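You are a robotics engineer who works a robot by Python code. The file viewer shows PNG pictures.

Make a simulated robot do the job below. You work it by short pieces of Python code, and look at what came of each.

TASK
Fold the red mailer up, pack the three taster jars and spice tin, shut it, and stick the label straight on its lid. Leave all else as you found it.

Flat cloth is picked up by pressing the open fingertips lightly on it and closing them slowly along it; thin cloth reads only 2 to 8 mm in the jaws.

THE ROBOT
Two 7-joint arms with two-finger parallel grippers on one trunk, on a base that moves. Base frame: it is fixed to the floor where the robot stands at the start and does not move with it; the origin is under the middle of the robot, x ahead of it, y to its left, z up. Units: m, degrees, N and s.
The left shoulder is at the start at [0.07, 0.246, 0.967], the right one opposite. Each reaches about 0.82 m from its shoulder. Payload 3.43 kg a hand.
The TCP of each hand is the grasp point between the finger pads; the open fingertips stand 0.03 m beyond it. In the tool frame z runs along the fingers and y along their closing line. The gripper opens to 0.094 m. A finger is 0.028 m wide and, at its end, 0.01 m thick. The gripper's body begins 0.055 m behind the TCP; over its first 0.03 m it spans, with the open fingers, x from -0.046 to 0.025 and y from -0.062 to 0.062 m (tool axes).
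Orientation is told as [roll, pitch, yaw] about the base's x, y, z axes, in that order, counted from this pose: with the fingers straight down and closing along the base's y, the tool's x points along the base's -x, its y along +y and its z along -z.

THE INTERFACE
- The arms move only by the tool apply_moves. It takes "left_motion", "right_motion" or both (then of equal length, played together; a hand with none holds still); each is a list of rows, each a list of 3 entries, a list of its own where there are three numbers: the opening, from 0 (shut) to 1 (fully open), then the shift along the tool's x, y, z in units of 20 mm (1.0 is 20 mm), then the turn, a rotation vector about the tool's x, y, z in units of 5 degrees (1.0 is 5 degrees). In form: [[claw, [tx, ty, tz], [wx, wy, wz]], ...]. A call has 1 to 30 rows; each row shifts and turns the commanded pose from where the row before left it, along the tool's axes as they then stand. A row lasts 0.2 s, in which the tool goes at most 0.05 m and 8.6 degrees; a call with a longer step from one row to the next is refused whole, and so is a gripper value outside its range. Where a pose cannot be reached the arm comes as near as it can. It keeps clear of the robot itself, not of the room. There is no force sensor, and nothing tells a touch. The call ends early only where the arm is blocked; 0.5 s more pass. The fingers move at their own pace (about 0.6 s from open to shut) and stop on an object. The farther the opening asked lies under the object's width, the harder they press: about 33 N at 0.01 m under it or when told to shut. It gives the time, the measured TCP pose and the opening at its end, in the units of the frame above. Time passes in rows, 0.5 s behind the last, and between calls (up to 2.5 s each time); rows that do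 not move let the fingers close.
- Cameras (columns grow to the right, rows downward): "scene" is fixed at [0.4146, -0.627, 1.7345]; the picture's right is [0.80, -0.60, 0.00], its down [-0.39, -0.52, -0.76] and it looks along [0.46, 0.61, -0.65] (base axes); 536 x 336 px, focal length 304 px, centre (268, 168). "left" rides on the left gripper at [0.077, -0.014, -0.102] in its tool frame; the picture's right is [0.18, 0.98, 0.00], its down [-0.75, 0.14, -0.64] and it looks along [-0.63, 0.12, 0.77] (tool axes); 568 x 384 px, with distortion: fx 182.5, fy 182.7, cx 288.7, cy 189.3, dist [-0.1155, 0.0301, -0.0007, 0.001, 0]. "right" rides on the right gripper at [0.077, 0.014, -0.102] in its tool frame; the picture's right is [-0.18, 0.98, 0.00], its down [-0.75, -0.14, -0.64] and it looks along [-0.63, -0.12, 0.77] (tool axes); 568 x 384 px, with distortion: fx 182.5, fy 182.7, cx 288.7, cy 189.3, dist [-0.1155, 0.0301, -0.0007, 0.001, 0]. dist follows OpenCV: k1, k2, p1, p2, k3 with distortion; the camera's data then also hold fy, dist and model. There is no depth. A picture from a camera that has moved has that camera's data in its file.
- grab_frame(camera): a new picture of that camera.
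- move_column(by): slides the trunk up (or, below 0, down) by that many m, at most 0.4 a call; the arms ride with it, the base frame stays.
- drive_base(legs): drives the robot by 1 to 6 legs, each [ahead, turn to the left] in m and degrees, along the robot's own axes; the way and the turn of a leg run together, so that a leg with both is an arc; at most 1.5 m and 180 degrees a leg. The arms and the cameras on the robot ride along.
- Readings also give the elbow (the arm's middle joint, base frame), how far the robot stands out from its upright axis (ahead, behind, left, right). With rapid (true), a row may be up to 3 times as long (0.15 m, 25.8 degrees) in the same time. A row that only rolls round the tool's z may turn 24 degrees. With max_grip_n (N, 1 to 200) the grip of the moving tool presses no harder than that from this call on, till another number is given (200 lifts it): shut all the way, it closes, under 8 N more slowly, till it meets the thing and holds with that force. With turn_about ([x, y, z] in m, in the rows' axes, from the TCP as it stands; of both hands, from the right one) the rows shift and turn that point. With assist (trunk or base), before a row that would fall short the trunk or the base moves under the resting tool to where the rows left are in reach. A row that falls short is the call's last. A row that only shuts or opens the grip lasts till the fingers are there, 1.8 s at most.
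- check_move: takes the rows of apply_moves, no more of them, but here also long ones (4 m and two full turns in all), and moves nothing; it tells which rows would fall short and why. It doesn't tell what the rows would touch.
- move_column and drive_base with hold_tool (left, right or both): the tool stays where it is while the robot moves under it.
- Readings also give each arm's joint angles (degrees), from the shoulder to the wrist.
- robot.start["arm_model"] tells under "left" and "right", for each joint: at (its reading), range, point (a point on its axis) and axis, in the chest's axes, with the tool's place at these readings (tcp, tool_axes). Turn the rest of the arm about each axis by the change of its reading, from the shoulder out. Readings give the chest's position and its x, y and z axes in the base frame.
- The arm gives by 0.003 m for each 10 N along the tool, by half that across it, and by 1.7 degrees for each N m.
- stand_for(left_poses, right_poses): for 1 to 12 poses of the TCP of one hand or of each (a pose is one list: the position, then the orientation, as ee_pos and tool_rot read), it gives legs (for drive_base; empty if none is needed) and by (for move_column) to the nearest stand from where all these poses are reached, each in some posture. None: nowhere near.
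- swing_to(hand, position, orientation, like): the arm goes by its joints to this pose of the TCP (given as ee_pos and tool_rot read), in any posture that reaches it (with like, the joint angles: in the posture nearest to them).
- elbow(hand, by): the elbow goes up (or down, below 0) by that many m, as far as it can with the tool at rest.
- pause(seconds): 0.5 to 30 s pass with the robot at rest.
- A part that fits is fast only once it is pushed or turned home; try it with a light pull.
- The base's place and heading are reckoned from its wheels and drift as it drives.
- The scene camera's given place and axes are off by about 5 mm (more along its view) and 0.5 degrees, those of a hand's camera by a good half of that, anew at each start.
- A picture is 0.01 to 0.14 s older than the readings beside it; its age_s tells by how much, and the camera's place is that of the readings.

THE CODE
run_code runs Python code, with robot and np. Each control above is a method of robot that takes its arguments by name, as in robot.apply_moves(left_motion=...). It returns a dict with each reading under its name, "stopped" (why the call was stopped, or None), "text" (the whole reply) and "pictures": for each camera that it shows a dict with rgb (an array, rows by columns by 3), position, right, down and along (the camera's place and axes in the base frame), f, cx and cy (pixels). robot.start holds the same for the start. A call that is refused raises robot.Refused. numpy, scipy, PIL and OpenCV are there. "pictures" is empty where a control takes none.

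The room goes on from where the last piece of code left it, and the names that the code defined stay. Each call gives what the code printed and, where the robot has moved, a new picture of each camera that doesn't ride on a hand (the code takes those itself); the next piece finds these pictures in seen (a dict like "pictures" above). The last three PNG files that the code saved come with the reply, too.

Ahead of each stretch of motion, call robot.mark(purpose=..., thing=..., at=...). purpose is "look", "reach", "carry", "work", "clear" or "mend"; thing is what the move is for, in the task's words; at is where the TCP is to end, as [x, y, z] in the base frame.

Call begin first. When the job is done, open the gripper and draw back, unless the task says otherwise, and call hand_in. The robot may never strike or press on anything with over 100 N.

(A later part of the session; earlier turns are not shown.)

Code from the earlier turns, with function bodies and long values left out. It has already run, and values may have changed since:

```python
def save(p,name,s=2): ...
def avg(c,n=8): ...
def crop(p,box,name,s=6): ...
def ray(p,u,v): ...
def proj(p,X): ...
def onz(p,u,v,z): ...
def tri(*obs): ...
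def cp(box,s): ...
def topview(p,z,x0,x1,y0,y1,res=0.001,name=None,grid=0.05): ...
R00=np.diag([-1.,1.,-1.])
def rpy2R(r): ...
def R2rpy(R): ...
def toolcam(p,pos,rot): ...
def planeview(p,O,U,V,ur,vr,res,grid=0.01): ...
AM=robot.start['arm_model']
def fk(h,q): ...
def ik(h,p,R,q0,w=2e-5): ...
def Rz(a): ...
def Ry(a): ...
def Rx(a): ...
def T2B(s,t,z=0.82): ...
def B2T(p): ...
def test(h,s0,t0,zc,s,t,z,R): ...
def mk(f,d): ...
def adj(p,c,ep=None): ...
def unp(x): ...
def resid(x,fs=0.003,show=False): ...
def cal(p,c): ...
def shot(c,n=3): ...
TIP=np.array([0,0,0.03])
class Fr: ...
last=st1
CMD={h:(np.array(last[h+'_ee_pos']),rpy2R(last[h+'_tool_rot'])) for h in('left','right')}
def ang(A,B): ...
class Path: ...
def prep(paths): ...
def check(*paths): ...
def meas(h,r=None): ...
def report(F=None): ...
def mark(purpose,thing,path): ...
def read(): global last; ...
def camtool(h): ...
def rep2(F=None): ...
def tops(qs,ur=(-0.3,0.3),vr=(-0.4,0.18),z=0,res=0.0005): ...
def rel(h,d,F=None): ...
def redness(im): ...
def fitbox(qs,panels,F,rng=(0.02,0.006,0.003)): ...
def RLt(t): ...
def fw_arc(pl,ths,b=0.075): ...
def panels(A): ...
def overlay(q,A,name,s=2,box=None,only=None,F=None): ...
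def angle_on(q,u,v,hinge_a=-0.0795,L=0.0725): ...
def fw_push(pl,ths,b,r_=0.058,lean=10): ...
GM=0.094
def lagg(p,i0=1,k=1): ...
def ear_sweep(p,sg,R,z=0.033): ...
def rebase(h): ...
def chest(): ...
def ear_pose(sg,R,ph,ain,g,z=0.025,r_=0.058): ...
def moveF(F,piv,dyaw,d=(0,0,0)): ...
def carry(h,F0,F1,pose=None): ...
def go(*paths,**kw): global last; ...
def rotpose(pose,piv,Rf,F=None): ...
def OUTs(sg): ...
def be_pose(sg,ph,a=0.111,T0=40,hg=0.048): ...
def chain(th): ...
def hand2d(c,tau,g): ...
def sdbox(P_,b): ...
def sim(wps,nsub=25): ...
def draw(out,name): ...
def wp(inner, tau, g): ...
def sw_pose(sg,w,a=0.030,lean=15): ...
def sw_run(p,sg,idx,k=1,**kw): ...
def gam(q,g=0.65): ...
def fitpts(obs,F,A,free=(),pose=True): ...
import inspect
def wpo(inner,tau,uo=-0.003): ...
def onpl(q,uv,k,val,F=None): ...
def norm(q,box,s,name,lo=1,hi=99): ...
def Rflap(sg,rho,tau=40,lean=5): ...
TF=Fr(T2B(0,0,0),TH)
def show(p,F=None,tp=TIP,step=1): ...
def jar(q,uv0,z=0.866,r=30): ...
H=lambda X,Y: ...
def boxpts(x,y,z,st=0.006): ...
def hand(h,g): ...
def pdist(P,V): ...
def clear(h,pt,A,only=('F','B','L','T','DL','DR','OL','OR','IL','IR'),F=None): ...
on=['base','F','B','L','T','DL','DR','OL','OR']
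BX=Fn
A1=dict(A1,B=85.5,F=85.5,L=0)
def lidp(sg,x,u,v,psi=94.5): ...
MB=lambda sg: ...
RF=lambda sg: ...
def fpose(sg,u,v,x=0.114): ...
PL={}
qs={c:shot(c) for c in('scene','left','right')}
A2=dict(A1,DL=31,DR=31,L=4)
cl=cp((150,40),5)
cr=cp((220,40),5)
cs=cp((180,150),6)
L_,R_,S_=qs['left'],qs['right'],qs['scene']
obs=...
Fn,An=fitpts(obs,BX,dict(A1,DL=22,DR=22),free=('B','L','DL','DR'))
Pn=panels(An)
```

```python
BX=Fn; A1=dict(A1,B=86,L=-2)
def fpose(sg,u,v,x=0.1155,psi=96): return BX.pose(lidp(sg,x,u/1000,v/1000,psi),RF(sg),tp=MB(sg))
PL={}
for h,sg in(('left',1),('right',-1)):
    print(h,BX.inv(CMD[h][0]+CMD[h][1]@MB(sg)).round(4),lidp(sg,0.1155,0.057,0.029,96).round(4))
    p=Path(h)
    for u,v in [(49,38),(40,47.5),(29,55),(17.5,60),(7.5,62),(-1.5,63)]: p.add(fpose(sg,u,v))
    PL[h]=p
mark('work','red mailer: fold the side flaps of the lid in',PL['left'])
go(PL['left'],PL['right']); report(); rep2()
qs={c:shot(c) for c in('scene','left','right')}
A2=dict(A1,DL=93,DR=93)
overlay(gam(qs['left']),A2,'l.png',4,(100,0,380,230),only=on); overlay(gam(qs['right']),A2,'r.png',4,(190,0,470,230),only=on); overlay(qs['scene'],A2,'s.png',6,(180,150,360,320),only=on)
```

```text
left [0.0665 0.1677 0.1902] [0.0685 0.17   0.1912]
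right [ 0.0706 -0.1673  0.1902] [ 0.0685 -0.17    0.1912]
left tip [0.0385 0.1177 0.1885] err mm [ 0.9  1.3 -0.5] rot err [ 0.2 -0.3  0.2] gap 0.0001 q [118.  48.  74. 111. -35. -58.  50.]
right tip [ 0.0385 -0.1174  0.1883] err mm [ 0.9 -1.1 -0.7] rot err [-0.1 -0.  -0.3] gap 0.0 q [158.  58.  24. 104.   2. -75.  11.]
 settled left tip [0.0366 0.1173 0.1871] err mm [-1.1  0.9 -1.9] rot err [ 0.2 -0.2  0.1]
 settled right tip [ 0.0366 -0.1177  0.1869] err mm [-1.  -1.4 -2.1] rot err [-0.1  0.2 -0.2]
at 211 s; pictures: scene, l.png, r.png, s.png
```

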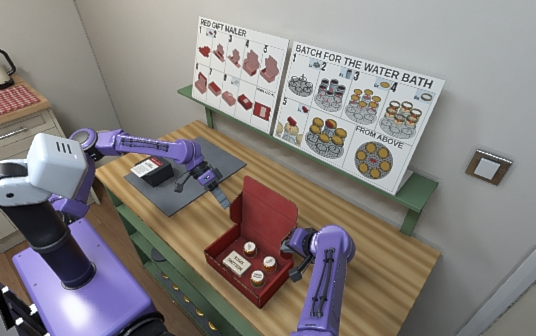

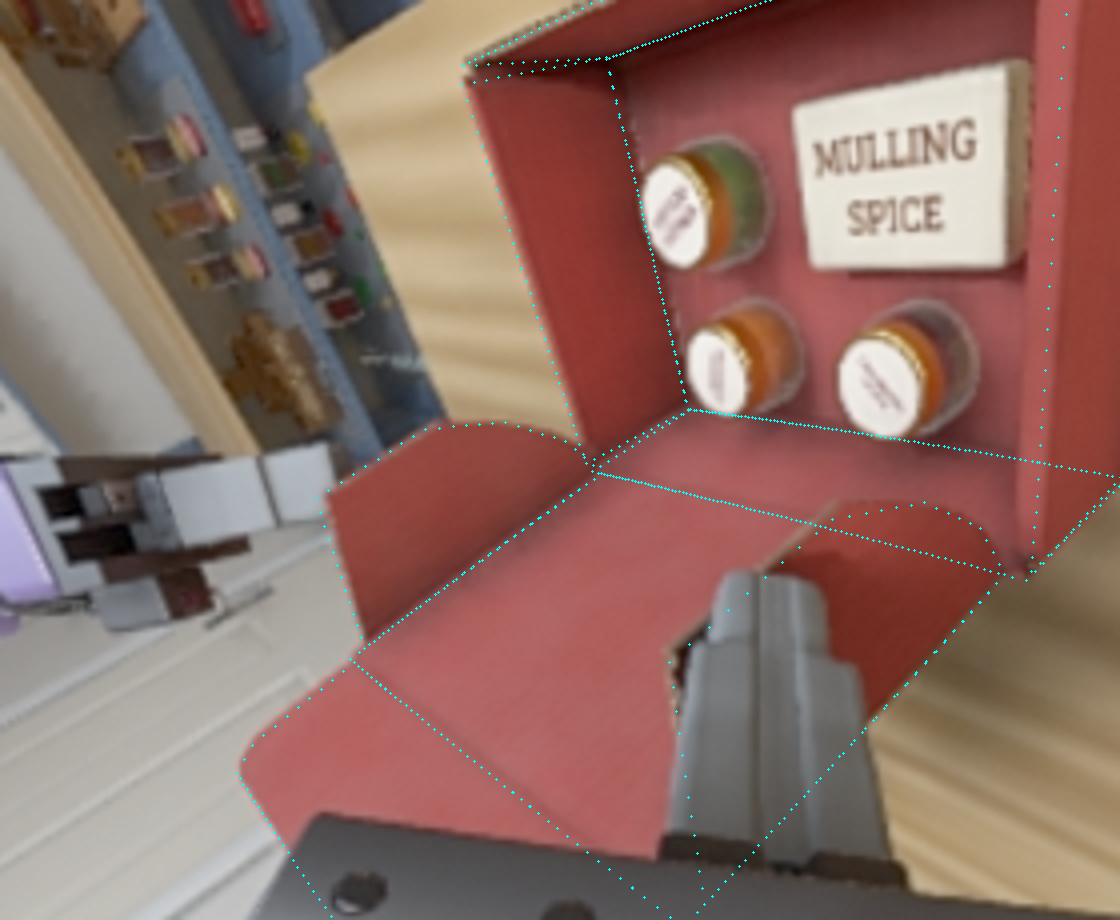

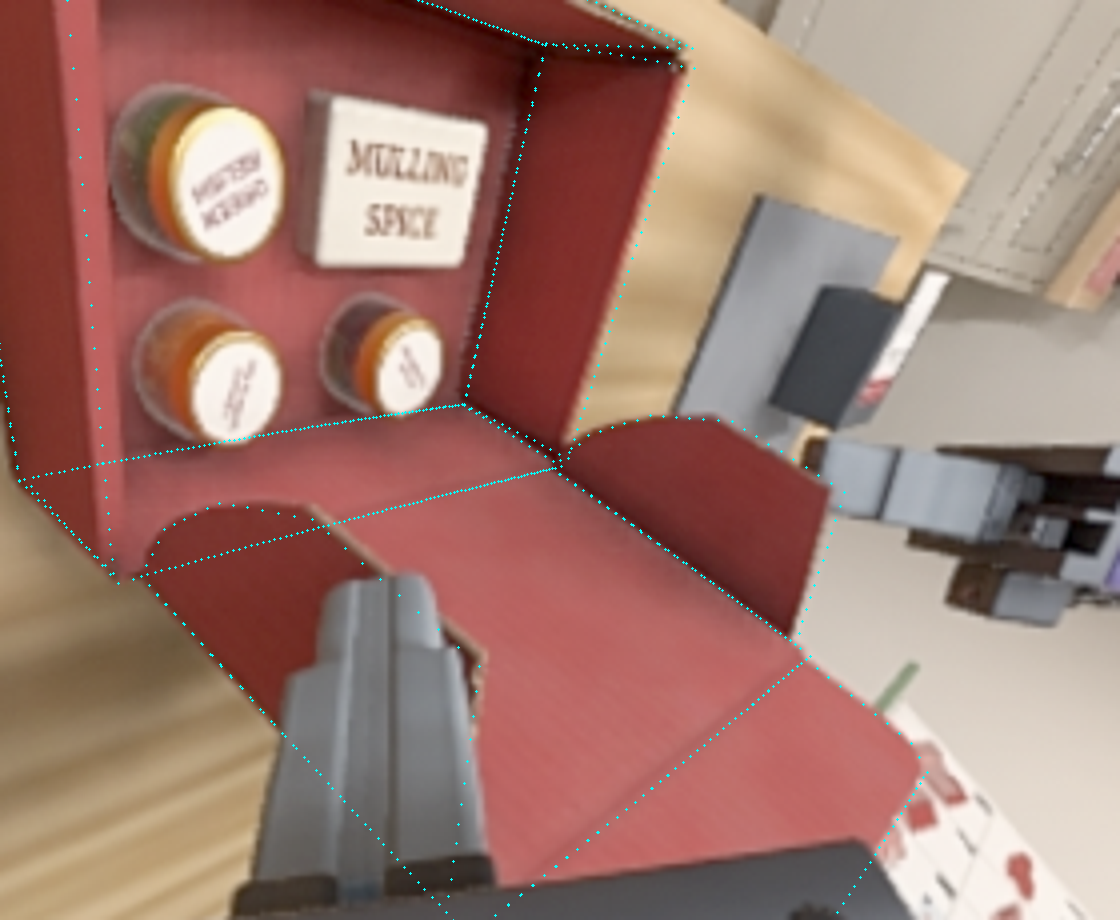

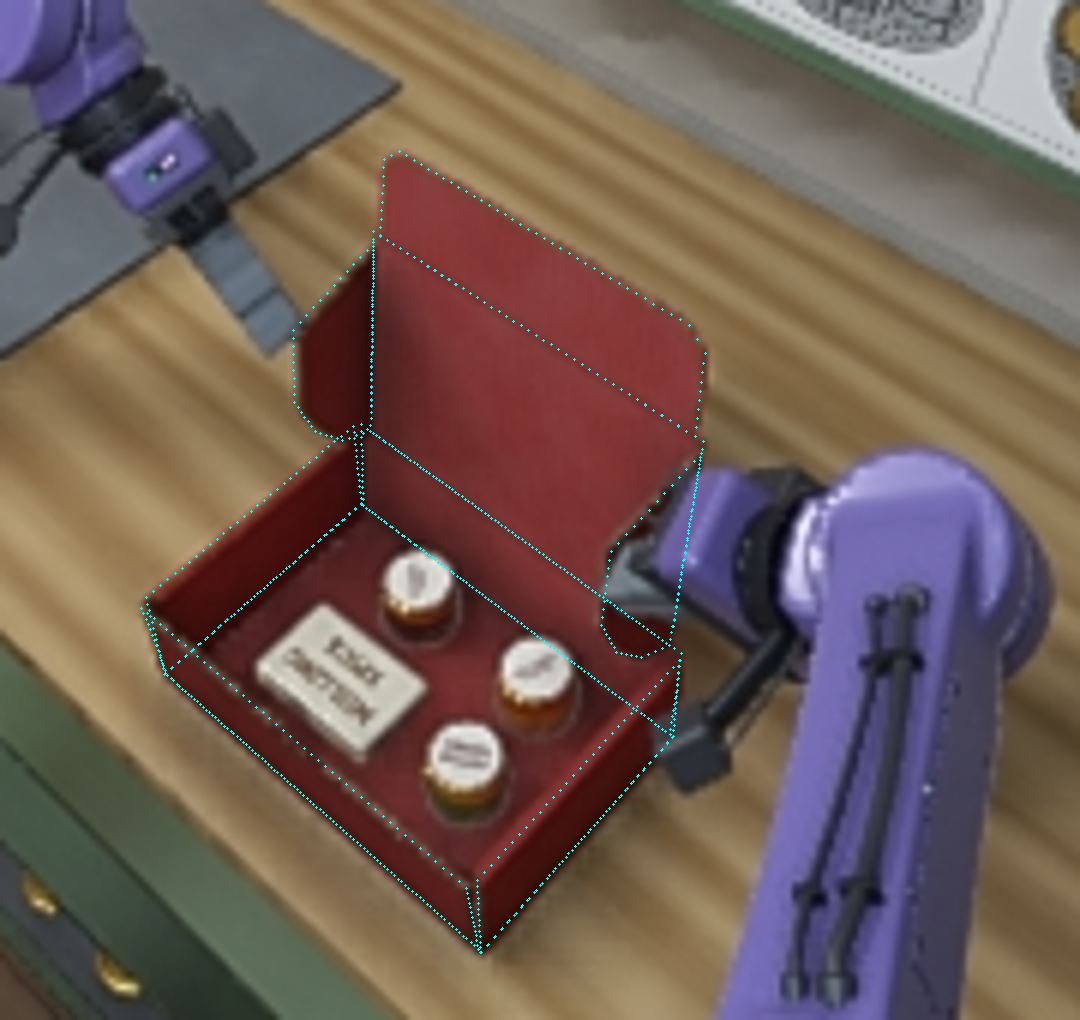

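```python
C0={h:(CMD[h][0].copy(),CMD[h][1].copy()) for h in('left','right')}
def lower(h,psi): return (C0[h][0]+BX.R@(lidp(1,0.119,0,0.051,psi)-lidp(1,0.119,0,0.051,96)),C0[h][1])
PL={}
for h in('left','right'):
    p=Path(h)
    for psi in(92,86,79,72,65,58,53): p.add(lower(h,psi))
    PL[h]=p
mark('work','red mailer: lower the lid with its side flaps inside',PL['left'])
go(PL['left'],PL['right']); report(); rep2()
qs={c:shot(c) for c in('scene','left','right')}
A2=dict(A1,DL=94,DR=94,L=41)
overlay(gam(qs['left']),A2,'l.png',3,(60,0,420,260),only=on); overlay(gam(qs['right']),A2,'r.png',3,(150,0,510,260),only=on); overlay(qs['scene'],A2,'s.png',6,(180,150,360,320),only=on)
```

```text
left tip [-0.0347  0.1183  0.1282] err mm [ 1.7  2.  -1.4] rot err [ 0.1 -0.2  0.1] gap 0.0001 q [120.  55.  68. 129. -50. -45.  57.]
right tip [-0.0342 -0.1153  0.1295] err mm [ 2.2  1.1 -0.2] rot err [-0.   0.   0.1] gap 0.0 q [159.  87.  28. 123. -25. -81.  30.]
 settled left tip [-0.0362  0.1176  0.129 ] err mm [ 0.2  1.3 -0.6] rot err [ 0.1 -0.2  0.1]
 settled right tip [-0.0359 -0.1168  0.13  ] err mm [ 0.5 -0.4  0.3] rot err [ 0.  -0.   0.2]
at 213 s; pictures: scene, l.png, r.png, s.png
```

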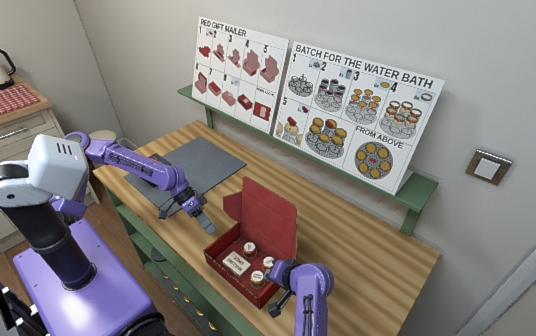

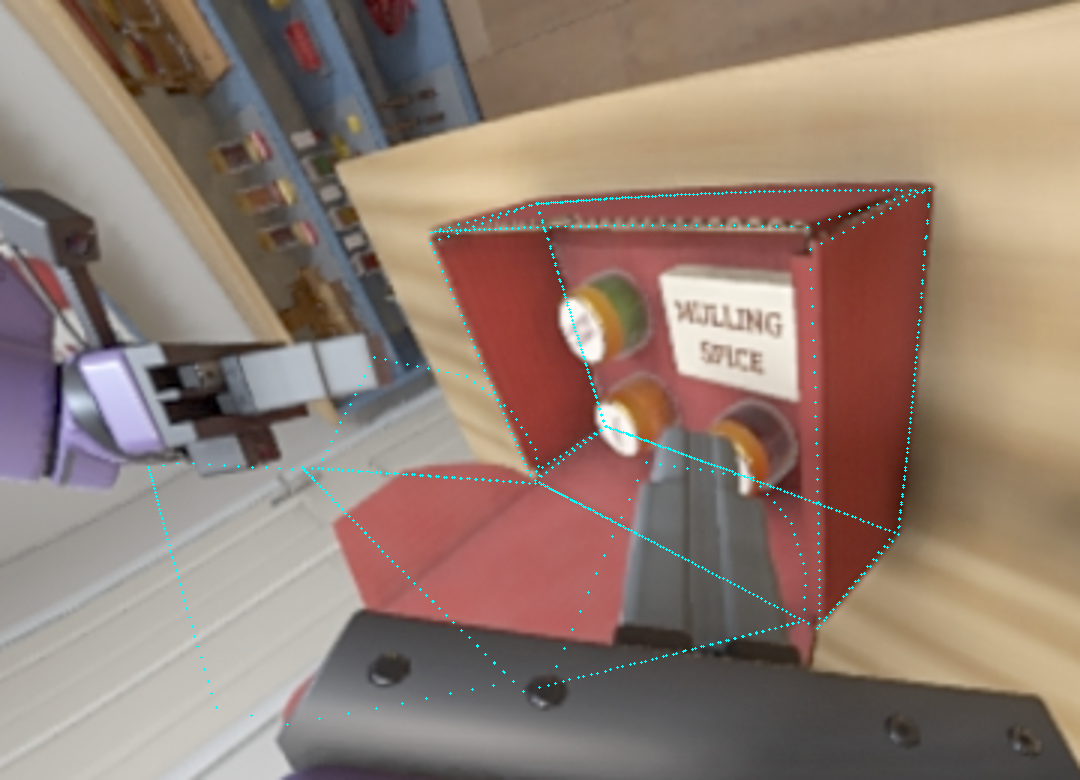

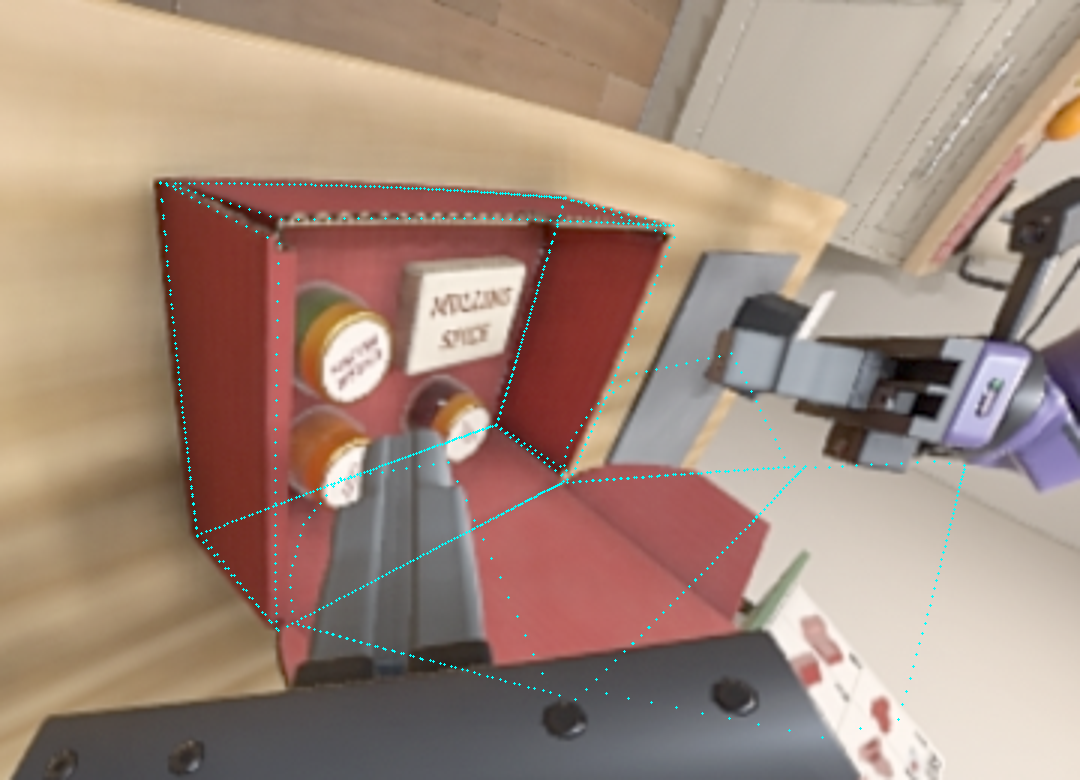

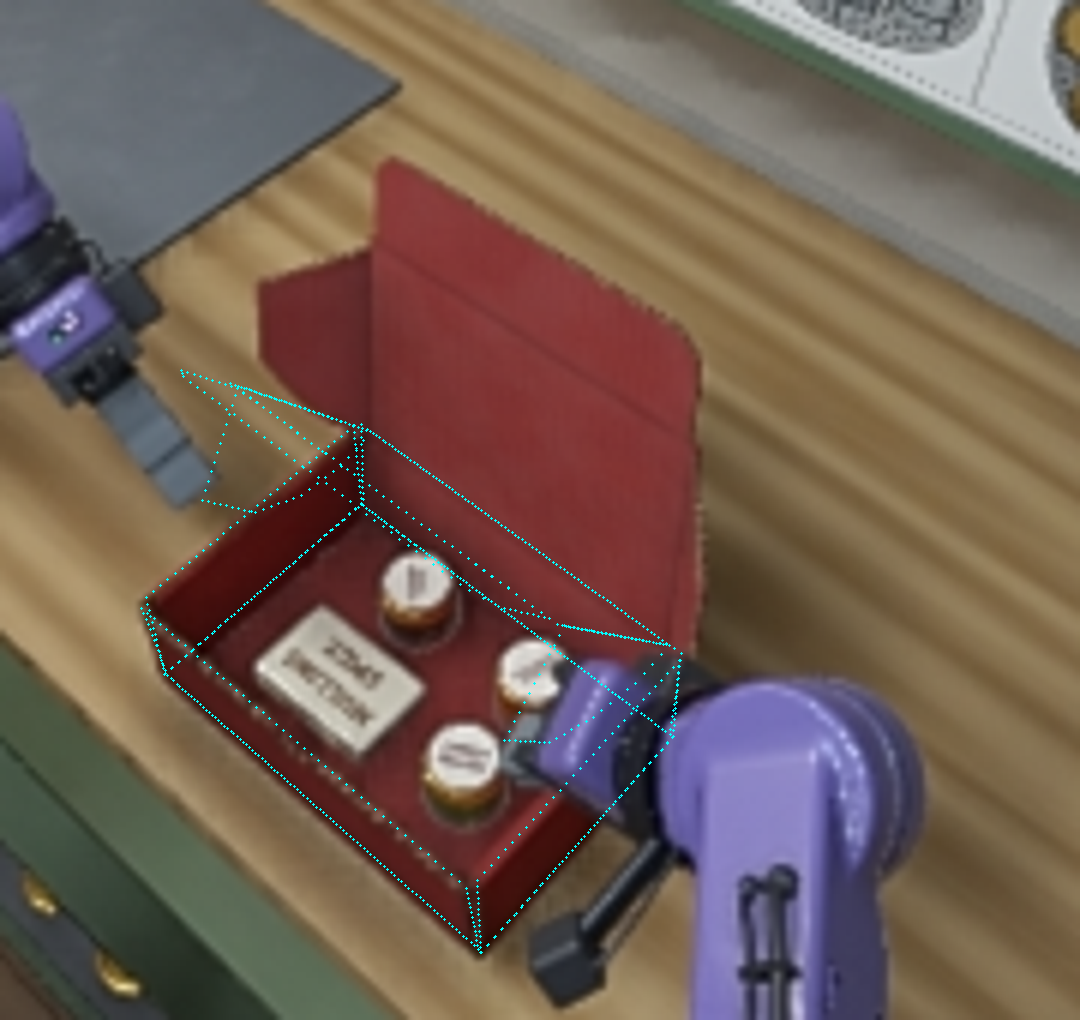

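```python
cl=cp((60,0),3); cr=cp((150,0),3); cs=cp((180,150),6); L_,R_,S_=qs['left'],qs['right'],qs['scene']
obs=[(L_,(0.080,0.124,-0.002),cl(899,535)),(L_,(-0.080,0.124,-0.002),cl(934,186)),(L_,('F',2),cl(430,231)),(L_,('DR',4),cl(332,523)),
(R_,(0.080,-0.124,-0.002),cr(196,536)),(R_,(-0.080,-0.124,-0.002),cr(155,179)),(R_,('F',1),cr(668,230)),(R_,('DL',4),cr(771,524)),(R_,('DL',5),cr(738,612)),
(S_,(-0.080,-0.124,-0.002),cs(483,952)),(S_,('DL',4),cs(257,286)),(S_,('DL',5),cs(371,247)),(S_,('T',2),cs(392,156)),(S_,('T',5),cs(695,440))]
Fn,An=fitpts(obs,BX,dict(A1,DL=45,DR=45),free=('L','DL','DR','F'))
BX=Fn; A1=dict(An); PS=180-(A1['B']+A1['L']); print('psi',PS)
HL=np.array([0.0795+0.0735*np.cos(np.radians(A1['B'])),0.0733]); print(HL)
def LP(sg,x,u,v,psi,cam=1,tau=80,da=0):
    p=np.radians(psi); e=np.array([-np.cos(p),0,np.sin(p)]); bb=np.array([0,sg,0]); t=np.radians(tau)
    z=-bb*np.sin(t)-e*np.cos(t); xx=cam*(e*np.sin(t)-bb*np.cos(t)); R=np.c_[xx,np.cross(z,xx),z]
    return BX.pose(lidp(sg,x,u,v,psi)+[da,0,0],R@R00.T)
for cam in(1,-1):
    PL={}
    for h,sg in(('left',1),('right',-1)):
        p=Path(h); p.to(LP(sg,0.118,0.066,0.012,PS,cam),0.038/GM,via=[BX.P(-0.02,sg*0.19,0.16),BX.P(0.04,sg*0.205,0.19)]); n0=len(p)
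        p.to(LP(sg,0.118,-0.038,0.012,PS,cam),n=3)
        for ps in np.linspace(PS,42 if sg<0 else 16,10)[1:]: p.add(LP(sg,0.118,-0.038,0.004,ps,cam,da=0.04*min(1,(PS-ps)/(PS-42))))
        PL[h]=p
    print('cam',cam,n0); check(PL['left'],PL['right'])
print(robot.start['arm_model']['left'].keys() if hasattr(robot.start['arm_model']['left'],'keys') else robot.start['arm_model']['left'])
```

```text
res [ 0.4 -0.5  0.1  0.8  0.6  0.7 -0.6  0.5 -1.  -0.5 -0.2  0.2  1.3 -0.5  1.9  0.  -1.   3.3 -0.1  0.8 -0.7 -0.5 -0.4  0.1 -0.2  0.4 -0.9  0.7] 
rel [ 0.  -0.5  0. ] -0.18 T [ 0.1247 -0.2361  0.823 ] 1.0 {'L': np.float64(0.0), 'DL': np.float64(48.6), 'DR': np.float64(44.6), 'F': np.float64(86.2)}
psi 93.95533842468284
[0.0846 0.0733]
cam 1 21
check 33 rows: every row is in reach
cam -1 13
check 25 rows: every row is in reach
dict_keys(['at', 'range', 'point', 'axis', 'slides', 'tcp', 'tool_axes'])
at 213 s; pictures: scene
```

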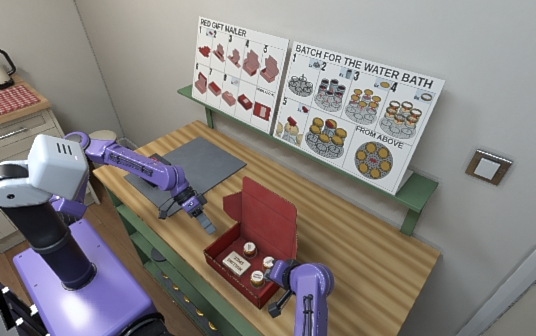

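```python
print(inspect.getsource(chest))
def elb(h,p,step=3):
    q=np.array(last[h+'_joint angles'],float); c,Rc=chest()
    for i,(pp,R,g) in enumerate(p.pts):
        q,e=ik(h,Rc.T@(pp-c),Rc.T@R,q)
        if i%step==0 or i==len(p.pts)-1: print(' ',i,q.round(),round(e,4),'elbow',TF.inv(c+Rc@fk(h,q)[2][3]).round(2))
print(np.round(AM['left']['range']))
for h in('left','right'): rebase(h)
PL={}
for h,sg in(('left',1),('right',-1)):
    p=Path(h); p.to(LP(sg,0.118,0.064,0.012,PS),0.038/GM,via=[BX.P(-0.025,sg*0.17,0.16),BX.P(0.03,sg*0.205,0.19)],w=7.6,gf=(0.2,0.7)); PL[h]=p
    for i in range(0,len(p.pts),3): print(h,i,BX.inv(p.pts[i][0]+p.pts[i][1]@TIP).round(3),clear(h,p.pts[i],A1))
    print(clear(h,p.pts[-1],A1))
    f=Path(h); f.pts=list(p.pts); f.to(LP(sg,0.118,-0.038,0.012,PS),n=3)
    print('in',clear(h,f.pts[-1],dict(A1,DL=140,DR=140),only=('T','OL','OR','IL','IR')))
    for ps in np.linspace(PS,42 if sg<0 else 16,10)[1:]: f.add(LP(sg,0.118,-0.038,0.004 if sg>0 else 0.011,ps,da=0.0),(0.013 if sg>0 else 0.028)/GM)
    print('down',clear(h,f.pts[-1],dict(A1,L=PS-ps,T=100 if sg>0 else 0),only=('T','OL','OR','IL','IR')))
    elb(h,f)
```

```text
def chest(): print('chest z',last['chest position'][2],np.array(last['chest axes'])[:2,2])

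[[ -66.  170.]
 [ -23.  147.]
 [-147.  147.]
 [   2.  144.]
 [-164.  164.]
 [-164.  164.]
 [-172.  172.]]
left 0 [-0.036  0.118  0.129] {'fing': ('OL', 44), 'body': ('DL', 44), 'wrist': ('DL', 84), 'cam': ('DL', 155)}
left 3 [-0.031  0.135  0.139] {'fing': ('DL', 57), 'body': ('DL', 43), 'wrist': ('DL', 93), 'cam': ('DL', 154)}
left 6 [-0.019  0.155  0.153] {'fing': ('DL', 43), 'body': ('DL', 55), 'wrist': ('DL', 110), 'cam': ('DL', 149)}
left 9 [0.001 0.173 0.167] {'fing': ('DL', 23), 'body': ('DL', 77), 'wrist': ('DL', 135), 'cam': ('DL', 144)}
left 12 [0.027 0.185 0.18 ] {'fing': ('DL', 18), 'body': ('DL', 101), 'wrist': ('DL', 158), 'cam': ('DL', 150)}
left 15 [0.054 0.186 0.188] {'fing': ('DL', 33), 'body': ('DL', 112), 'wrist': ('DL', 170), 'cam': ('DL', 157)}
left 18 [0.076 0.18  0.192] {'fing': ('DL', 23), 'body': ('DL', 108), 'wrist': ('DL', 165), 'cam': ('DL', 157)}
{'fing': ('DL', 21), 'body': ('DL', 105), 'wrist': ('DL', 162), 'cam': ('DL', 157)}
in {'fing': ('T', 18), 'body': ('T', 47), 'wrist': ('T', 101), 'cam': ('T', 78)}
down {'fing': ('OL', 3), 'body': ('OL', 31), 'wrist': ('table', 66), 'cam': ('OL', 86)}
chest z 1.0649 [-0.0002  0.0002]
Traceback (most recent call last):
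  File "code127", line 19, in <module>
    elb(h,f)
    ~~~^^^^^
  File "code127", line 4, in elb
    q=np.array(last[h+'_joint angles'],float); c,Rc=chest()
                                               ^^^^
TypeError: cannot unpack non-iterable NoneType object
at 213 s; pictures: none, as the robot has not moved
```

```python
def elb(h,p,step=3):
    q=np.array(last[h+'_joint angles'],float); c=np.array(last['chest position']); Rc=np.array(last['chest axes']).T
    for i,(pp,R,g) in enumerate(p.pts):
        q,e=ik(h,Rc.T@(pp-c),Rc.T@R,q)
        if i%step==0 or i==len(p.pts)-1: print(' ',i,q.round(),round(e,4),'elbow',TF.inv(c+Rc@fk(h,q)[2][3]).round(2))
PL={}
for h,sg in(('left',1),('right',-1)):
    p=Path(h); p.to(LP(sg,0.118,0.064,0.012,PS),0.038/GM,via=[BX.P(-0.025,sg*0.175,0.16),BX.P(0.03,sg*0.21,0.19)],w=7.6,gf=(0.2,0.7)); PL[h]=p
    print(h,min(min(v[1] for v in clear(h,pt,A1).values()) for pt in p.pts))
    f=Path(h); f.pts=list(p.pts); f.to(LP(sg,0.118,-0.038,0.012,PS),n=3)
    for ps in np.linspace(PS,42 if sg<0 else 18,10)[1:]: f.add(LP(sg,0.118,-0.038,0.004 if sg>0 else 0.011,ps,da=0.04*min(1,(PS-ps)/(PS-42))))
    elb(h,f)
```

```text
left 21
  0 [120.  55.  67. 129. -50. -45.  57.] 0.0 elbow [-0.07  0.34  1.15]
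  3 [119.  58.  68. 126. -37. -50.  59.] 0.0 elbow [-0.08  0.35  1.14]
  6 [117.  61.  69. 120. -22. -57.  64.] 0.0 elbow [-0.09  0.36  1.13]
  9 [115.  63.  68. 114.  -8. -62.  73.] 0.0 elbow [-0.09  0.36  1.12]
  12 [113.  62.  67. 107.   3. -65.  84.] 0.0 elbow [-0.09  0.36  1.12]
  15 [111.  60.  66. 103.  12. -63.  94.] 0.0 elbow [-0.08  0.35  1.11]
  18 [109.  59.  65. 101.  18. -59. 102.] 0.0 elbow [-0.07  0.35  1.11]
  21 [107.  49.  67. 100.  20. -47. 100.] 0.0 elbow [-0.04  0.32  1.12]
  24 [103.  48.  72. 106.  13. -35.  82.] 0.0 elbow [-0.03  0.31  1.1 ]
  27 [ 92.  54.  80. 115.   3. -24.  55.] 0.0 elbow [-0.05  0.33  1.07]
  30 [ 71.  57.  93. 120.  -6. -18.  24.] 0.0 elbow [-0.07  0.34  1.01]
  31 [ 62.  57.  98. 120.  -8. -18.  13.] 0.0 elbow [-0.08  0.34  0.98]
right 17
  0 [159.  87.  28. 122. -25. -81.  30.] 0.0 elbow [-0.21 -0.66  1.08]
  3 [158.  83.  27. 116. -14. -86.  38.] 0.0 elbow [-0.21 -0.66  1.1 ]
  6 [155.  77.  25. 106.   1. -93.  48.] 0.0 elbow [-0.19 -0.65  1.12]
  9 [ 149.   70.   24.   95.   18. -101.   61.] 0.0 elbow [-0.17 -0.64  1.15]
  12 [ 141.   63.   24.   85.   35. -107.   77.] 0.0 elbow [-0.14 -0.63  1.16]
  15 [ 135.   59.   25.   78.   46. -109.   93.] 0.0 elbow [-0.12 -0.62  1.16]
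  18 [ 132.   57.   25.   77.   52. -106.  104.] 0.0 elbow [-0.11 -0.61  1.16]
  21 [134.  53.  24.  87.  51. -91.  99.] 0.0 elbow [-0.1  -0.6   1.17]
  24 [137.  55.  24.  96.  47. -80.  83.] 0.0 elbow [-0.11 -0.61  1.18]
  27 [140.  62.  23. 103.  40. -73.  63.] 0.0 elbow [-0.13 -0.63  1.16]
  30 [138.  69.  24. 108.  35. -67.  43.] 0.0 elbow [-0.15 -0.64  1.13]
  31 [136.  71.  24. 109.  34. -66.  35.] 0.0 elbow [-0.15 -0.64  1.12]
at 213 s; pictures: none, as the robot has not moved
```

```python
robot.mark(purpose='mend',thing='red mailer: take the side flaps again, with a finger behind the lid',at=[round(float(x),4) for x in PL['left'].end[0]])
go(PL['left'],PL['right']); report(); rep2()
qs={c:shot(c) for c in('scene','left','right')}
overlay(gam(qs['left']),A1,'l.png',3,(110,0,470,260),only=on); overlay(gam(qs['right']),A1,'r.png',3,(110,0,470,260),only=on); overlay(qs['scene'],A1,'s.png',5,(160,130,380,320),only=on)
```

```text
left tip [0.0818 0.1767 0.1909] err mm [ 1.  -0.3 -0.9] rot err [-0.   0.2 -0. ] gap 0.0383 q [109.  58.  65. 100.  19. -57. 104.]
right tip [ 0.081  -0.1779  0.1917] err mm [ 0.2 -0.9 -0.1] rot err [ 0.1  0.3 -0.3] gap 0.0384 q [ 129.   59.   29.   77.   50. -104.  108.]
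 settled left tip [0.0822 0.1774 0.1911] err mm [ 1.4  0.4 -0.8] rot err [ 0.1  0.2 -0. ]
 settled right tip [ 0.0806 -0.18    0.1926] err mm [-0.2 -3.   0.7] rot err [ 0.1  0.4 -0.2]
at 217 s; pictures: scene, l.png, r.png, s.png
```

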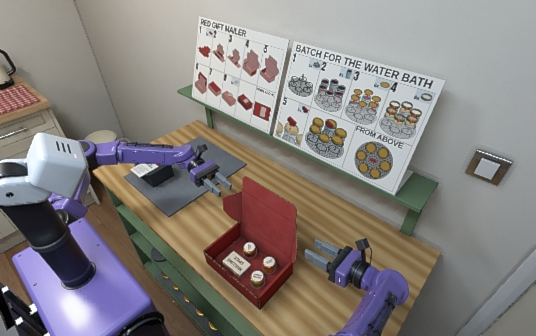

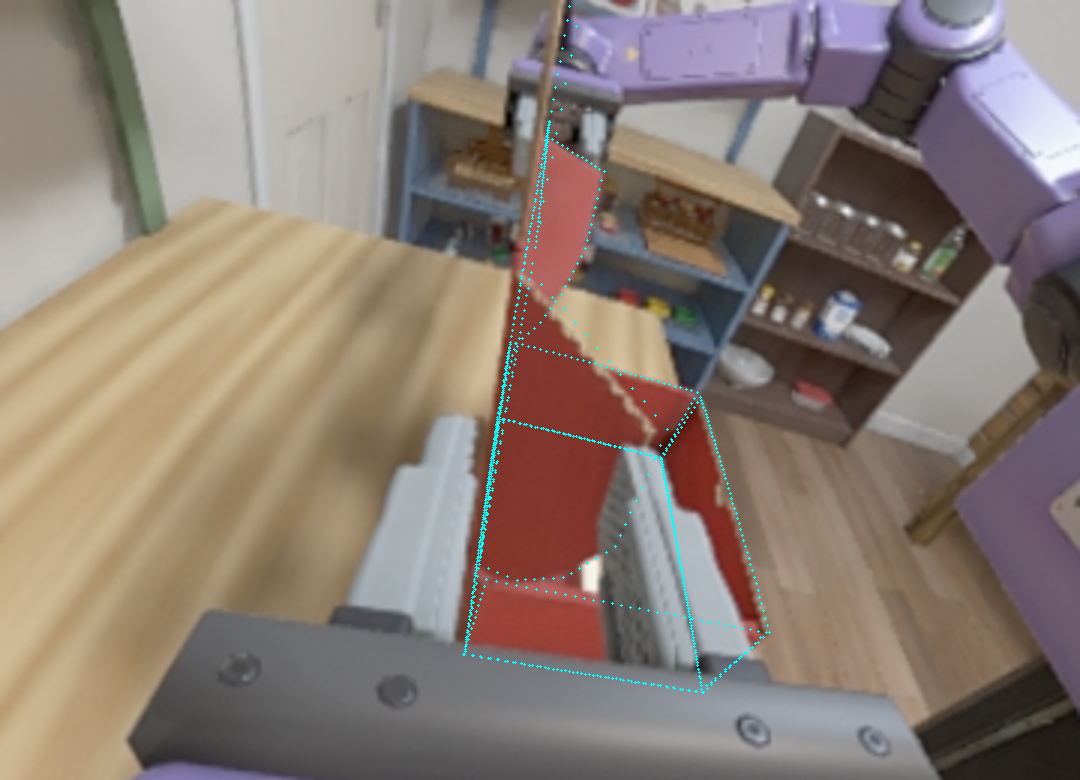

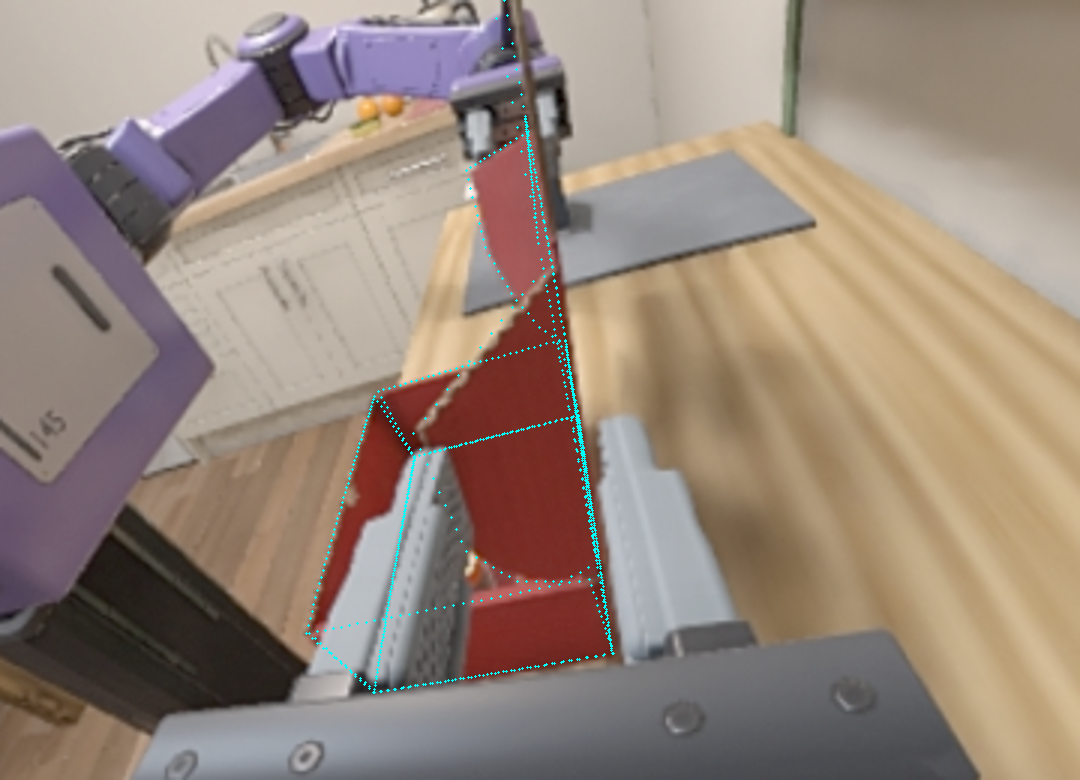

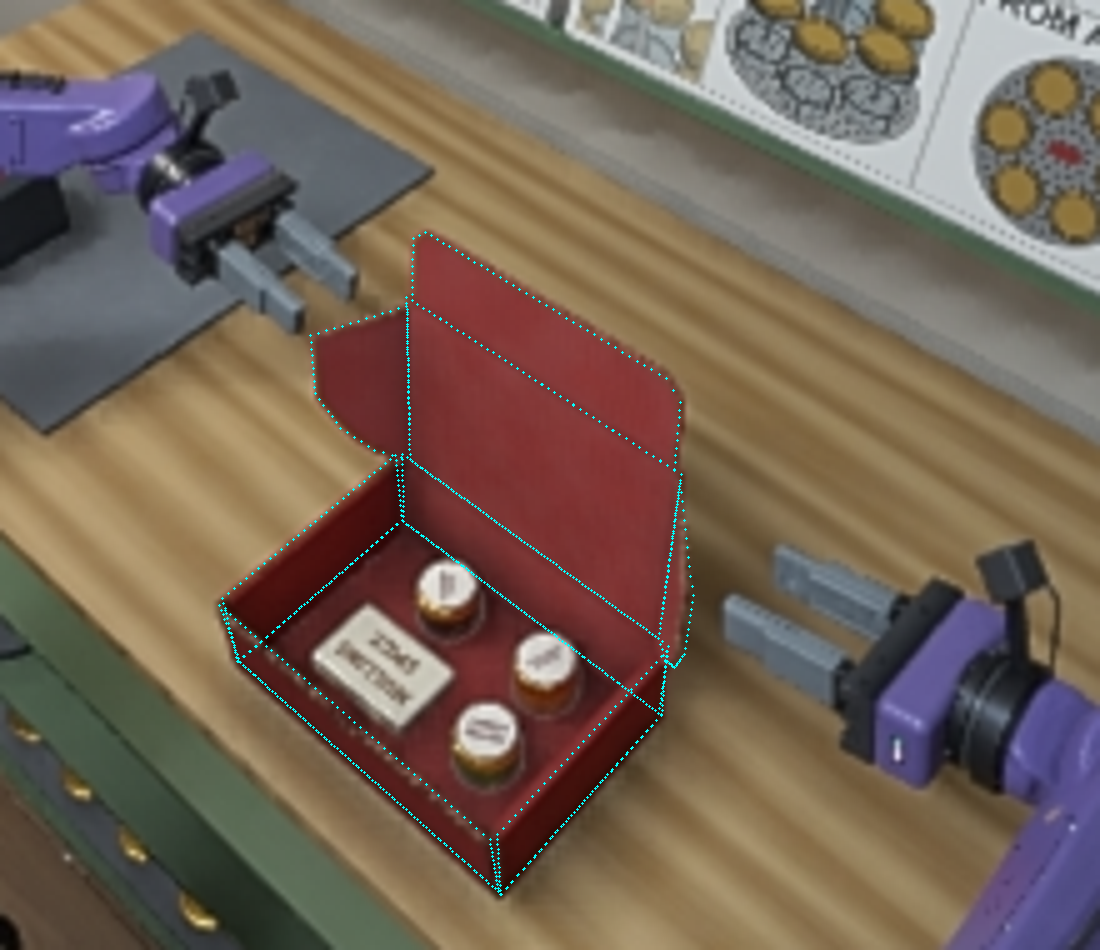

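```python
for h in('left','right'): rebase(h)
PL={}
for h,sg in(('left',1),('right',-1)):
    p=Path(h)
    for u in(50,33,14,-5,-22,-34): p.add(LP(sg,0.118,u/1000,0.011,PS),0.038/GM)
    i0=len(p.pts)
    for g in((0.029,0.020,0.011,0.0) if sg>0 else (0.033,0.028,0.028,0.028)):
        p.add(LP(sg,0.118,-0.038,-0.0045+max(g,0.012)/2,PS),g/GM)
    lagg(p,i0,1); PL[h]=p
mark('work','red mailer: fold the side flaps of the lid in',PL['left'])
go(PL['left'],PL['right']); report(); rep2()
qs={c:shot(c) for c in('scene','left','right')}
A2=dict(A1,DL=170,DR=147)
overlay(gam(qs['left']),A2,'l.png',3,(110,0,470,260),only=on); overlay(gam(qs['right']),A2,'r.png',3,(110,0,470,260),only=on); overlay(qs['scene'],A2,'s.png',5,(160,130,380,320),only=on)
```

```text
STOPPED stopped in row 7 (right hand): the arm was blocked; the commanded pose is now the measured one | stopped in row 7 (right hand): the arm was blocked; the commanded pose is now the measured one
left tip [0.089  0.1138 0.1927] err mm [-0.2 -1.  -0.1] rot err [0. 0. 0.] gap 0.0383 q [108.  50.  66. 101.  21. -44.  98.]
right tip [ 0.0841 -0.1151  0.1922] err mm [ 0.6 -0.4 -0.3] rot err [0. 0. 0.] gap 0.0384 q [132.  57.  28.  88.  46. -88. 100.]
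 settled left tip [0.0892 0.1159 0.1929] err mm [0.1 1.  0.1] rot err [ 0.   0.  -0.2]
 settled right tip [ 0.0828 -0.1143  0.1927] err mm [-0.7  0.4  0.2] rot err [-0.  -0.   0.1]
at 219 s; pictures: scene, l.png, r.png, s.png
```

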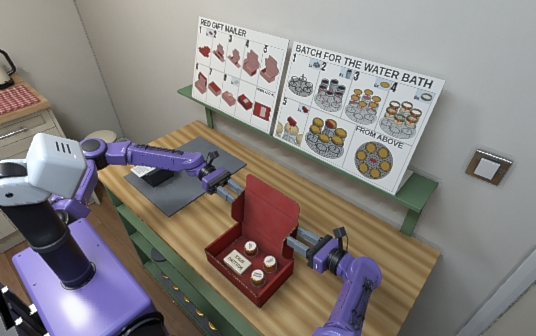

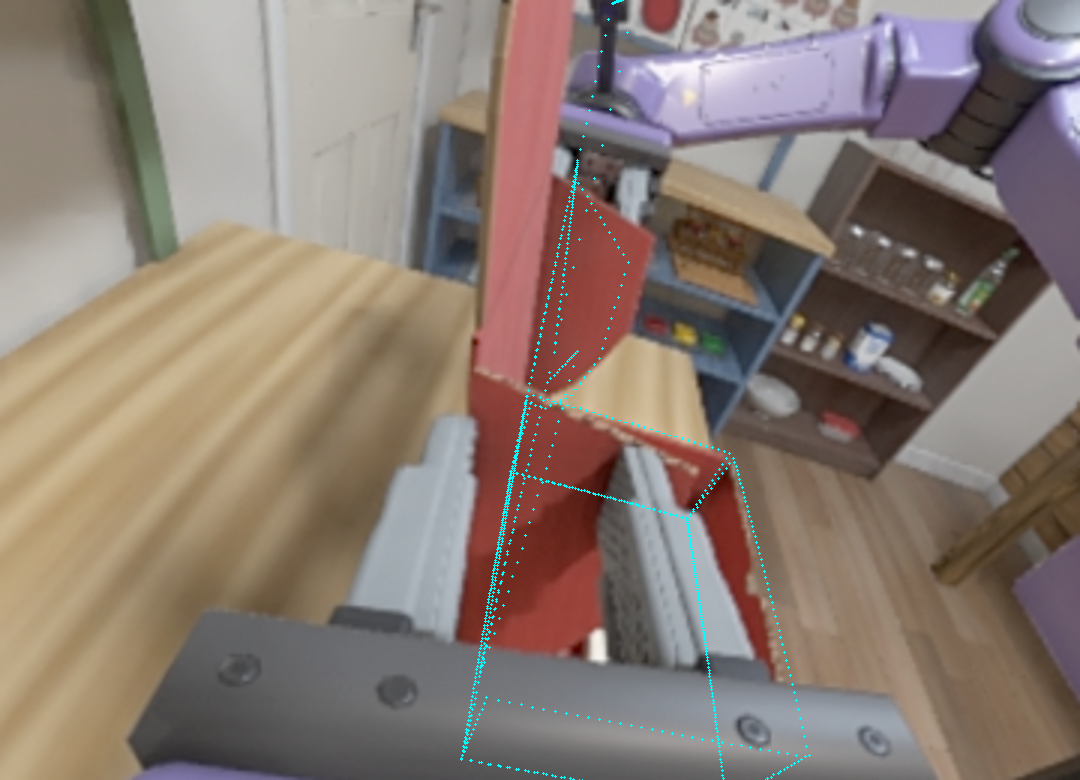

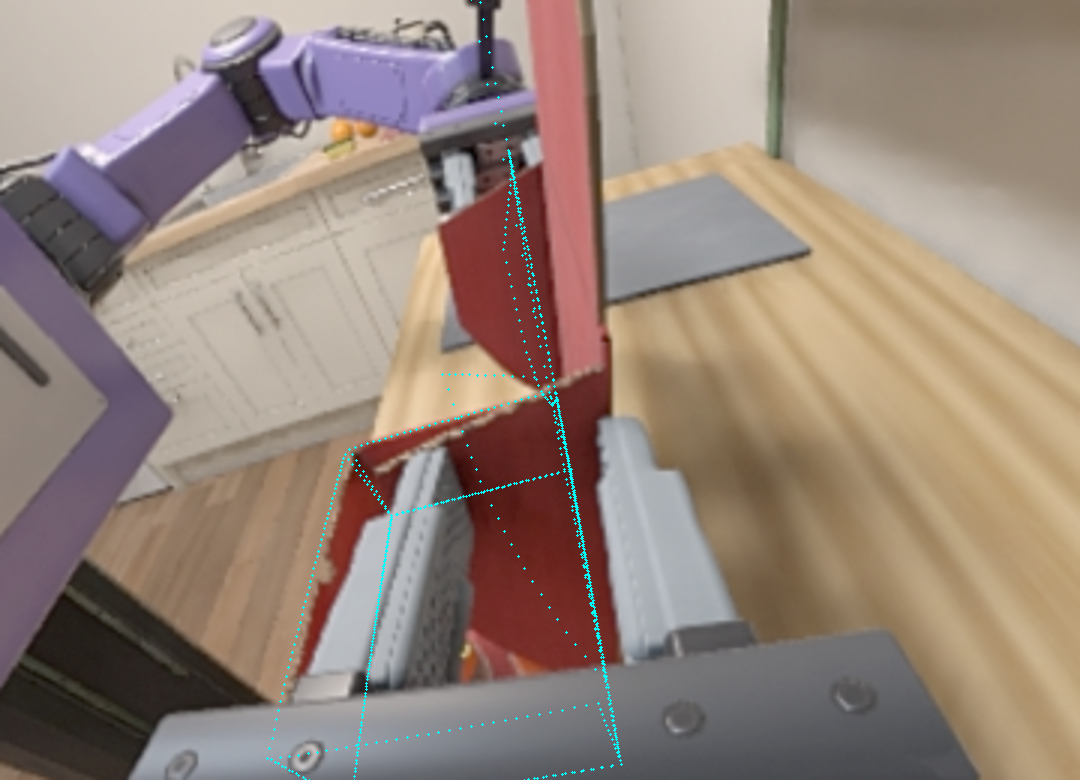

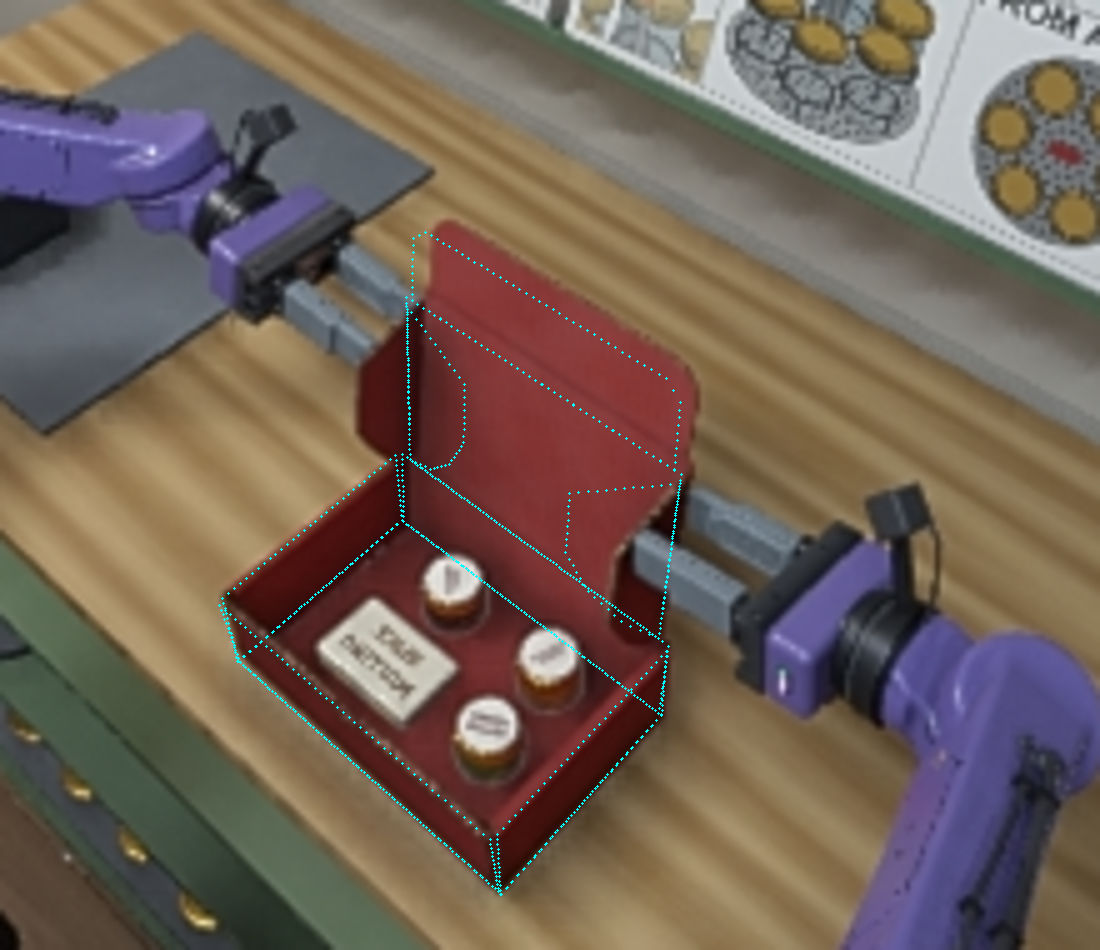

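```python
PL={}
for h,sg in(('left',1),('right',-1)):
    t=BX.inv(CMD[h][0]+CMD[h][1]@TIP); print(h,t)
    p=Path(h); p.add(rel(h,(0,sg*0.004,0)),0.038/GM); p.add(rel(h,(0.004,sg*0.004,0)),0.046/GM); p.add(rel(h,(0.008,sg*0.004,0)),0.054/GM); lagg(p,2,1); PL[h]=p
robot.mark(purpose='mend',thing='red mailer: get the rear fingers behind the lid',at=[round(float(x),4) for x in PL['left'].end[0]])
go(PL['left'],PL['right']); report(); rep2()
qs={c:shot(c) for c in('scene','left','right')}
A2=dict(A1,DL=86,DR=86,L=-3)
overlay(gam(qs['left']),A2,'l.png',3,(110,0,470,260),only=on); overlay(gam(qs['right']),A2,'r.png',3,(110,0,470,260),only=on); overlay(qs['scene'],A2,'s.png',5,(160,130,380,320),only=on)
```

```text
left [0.0891 0.1148 0.1928]
right [ 0.0835 -0.1147  0.1925]
left tip [0.097  0.1173 0.1913] err mm [-0.1 -1.5 -1.5] rot err [ 0.1 -0.1 -1.3] gap 0.0542 q [107.  49.  66.  98.  22. -48.  99.]
right tip [ 0.0896 -0.1181  0.1918] err mm [-1.8  0.6 -0.7] rot err [-0.3  0.1  1.2] gap 0.0539 q [130.  55.  29.  84.  48. -91. 101.]
 settled left tip [0.0973 0.1177 0.1919] err mm [ 0.2 -1.1 -0.9] rot err [ 0.3 -0.1 -1.2]
 settled right tip [ 0.0904 -0.1206  0.1916] err mm [-1.  -1.9 -0.9] rot err [-0.2  0.2  1.1]
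at 220 s; pictures: scene, l.png, r.png, s.png
```

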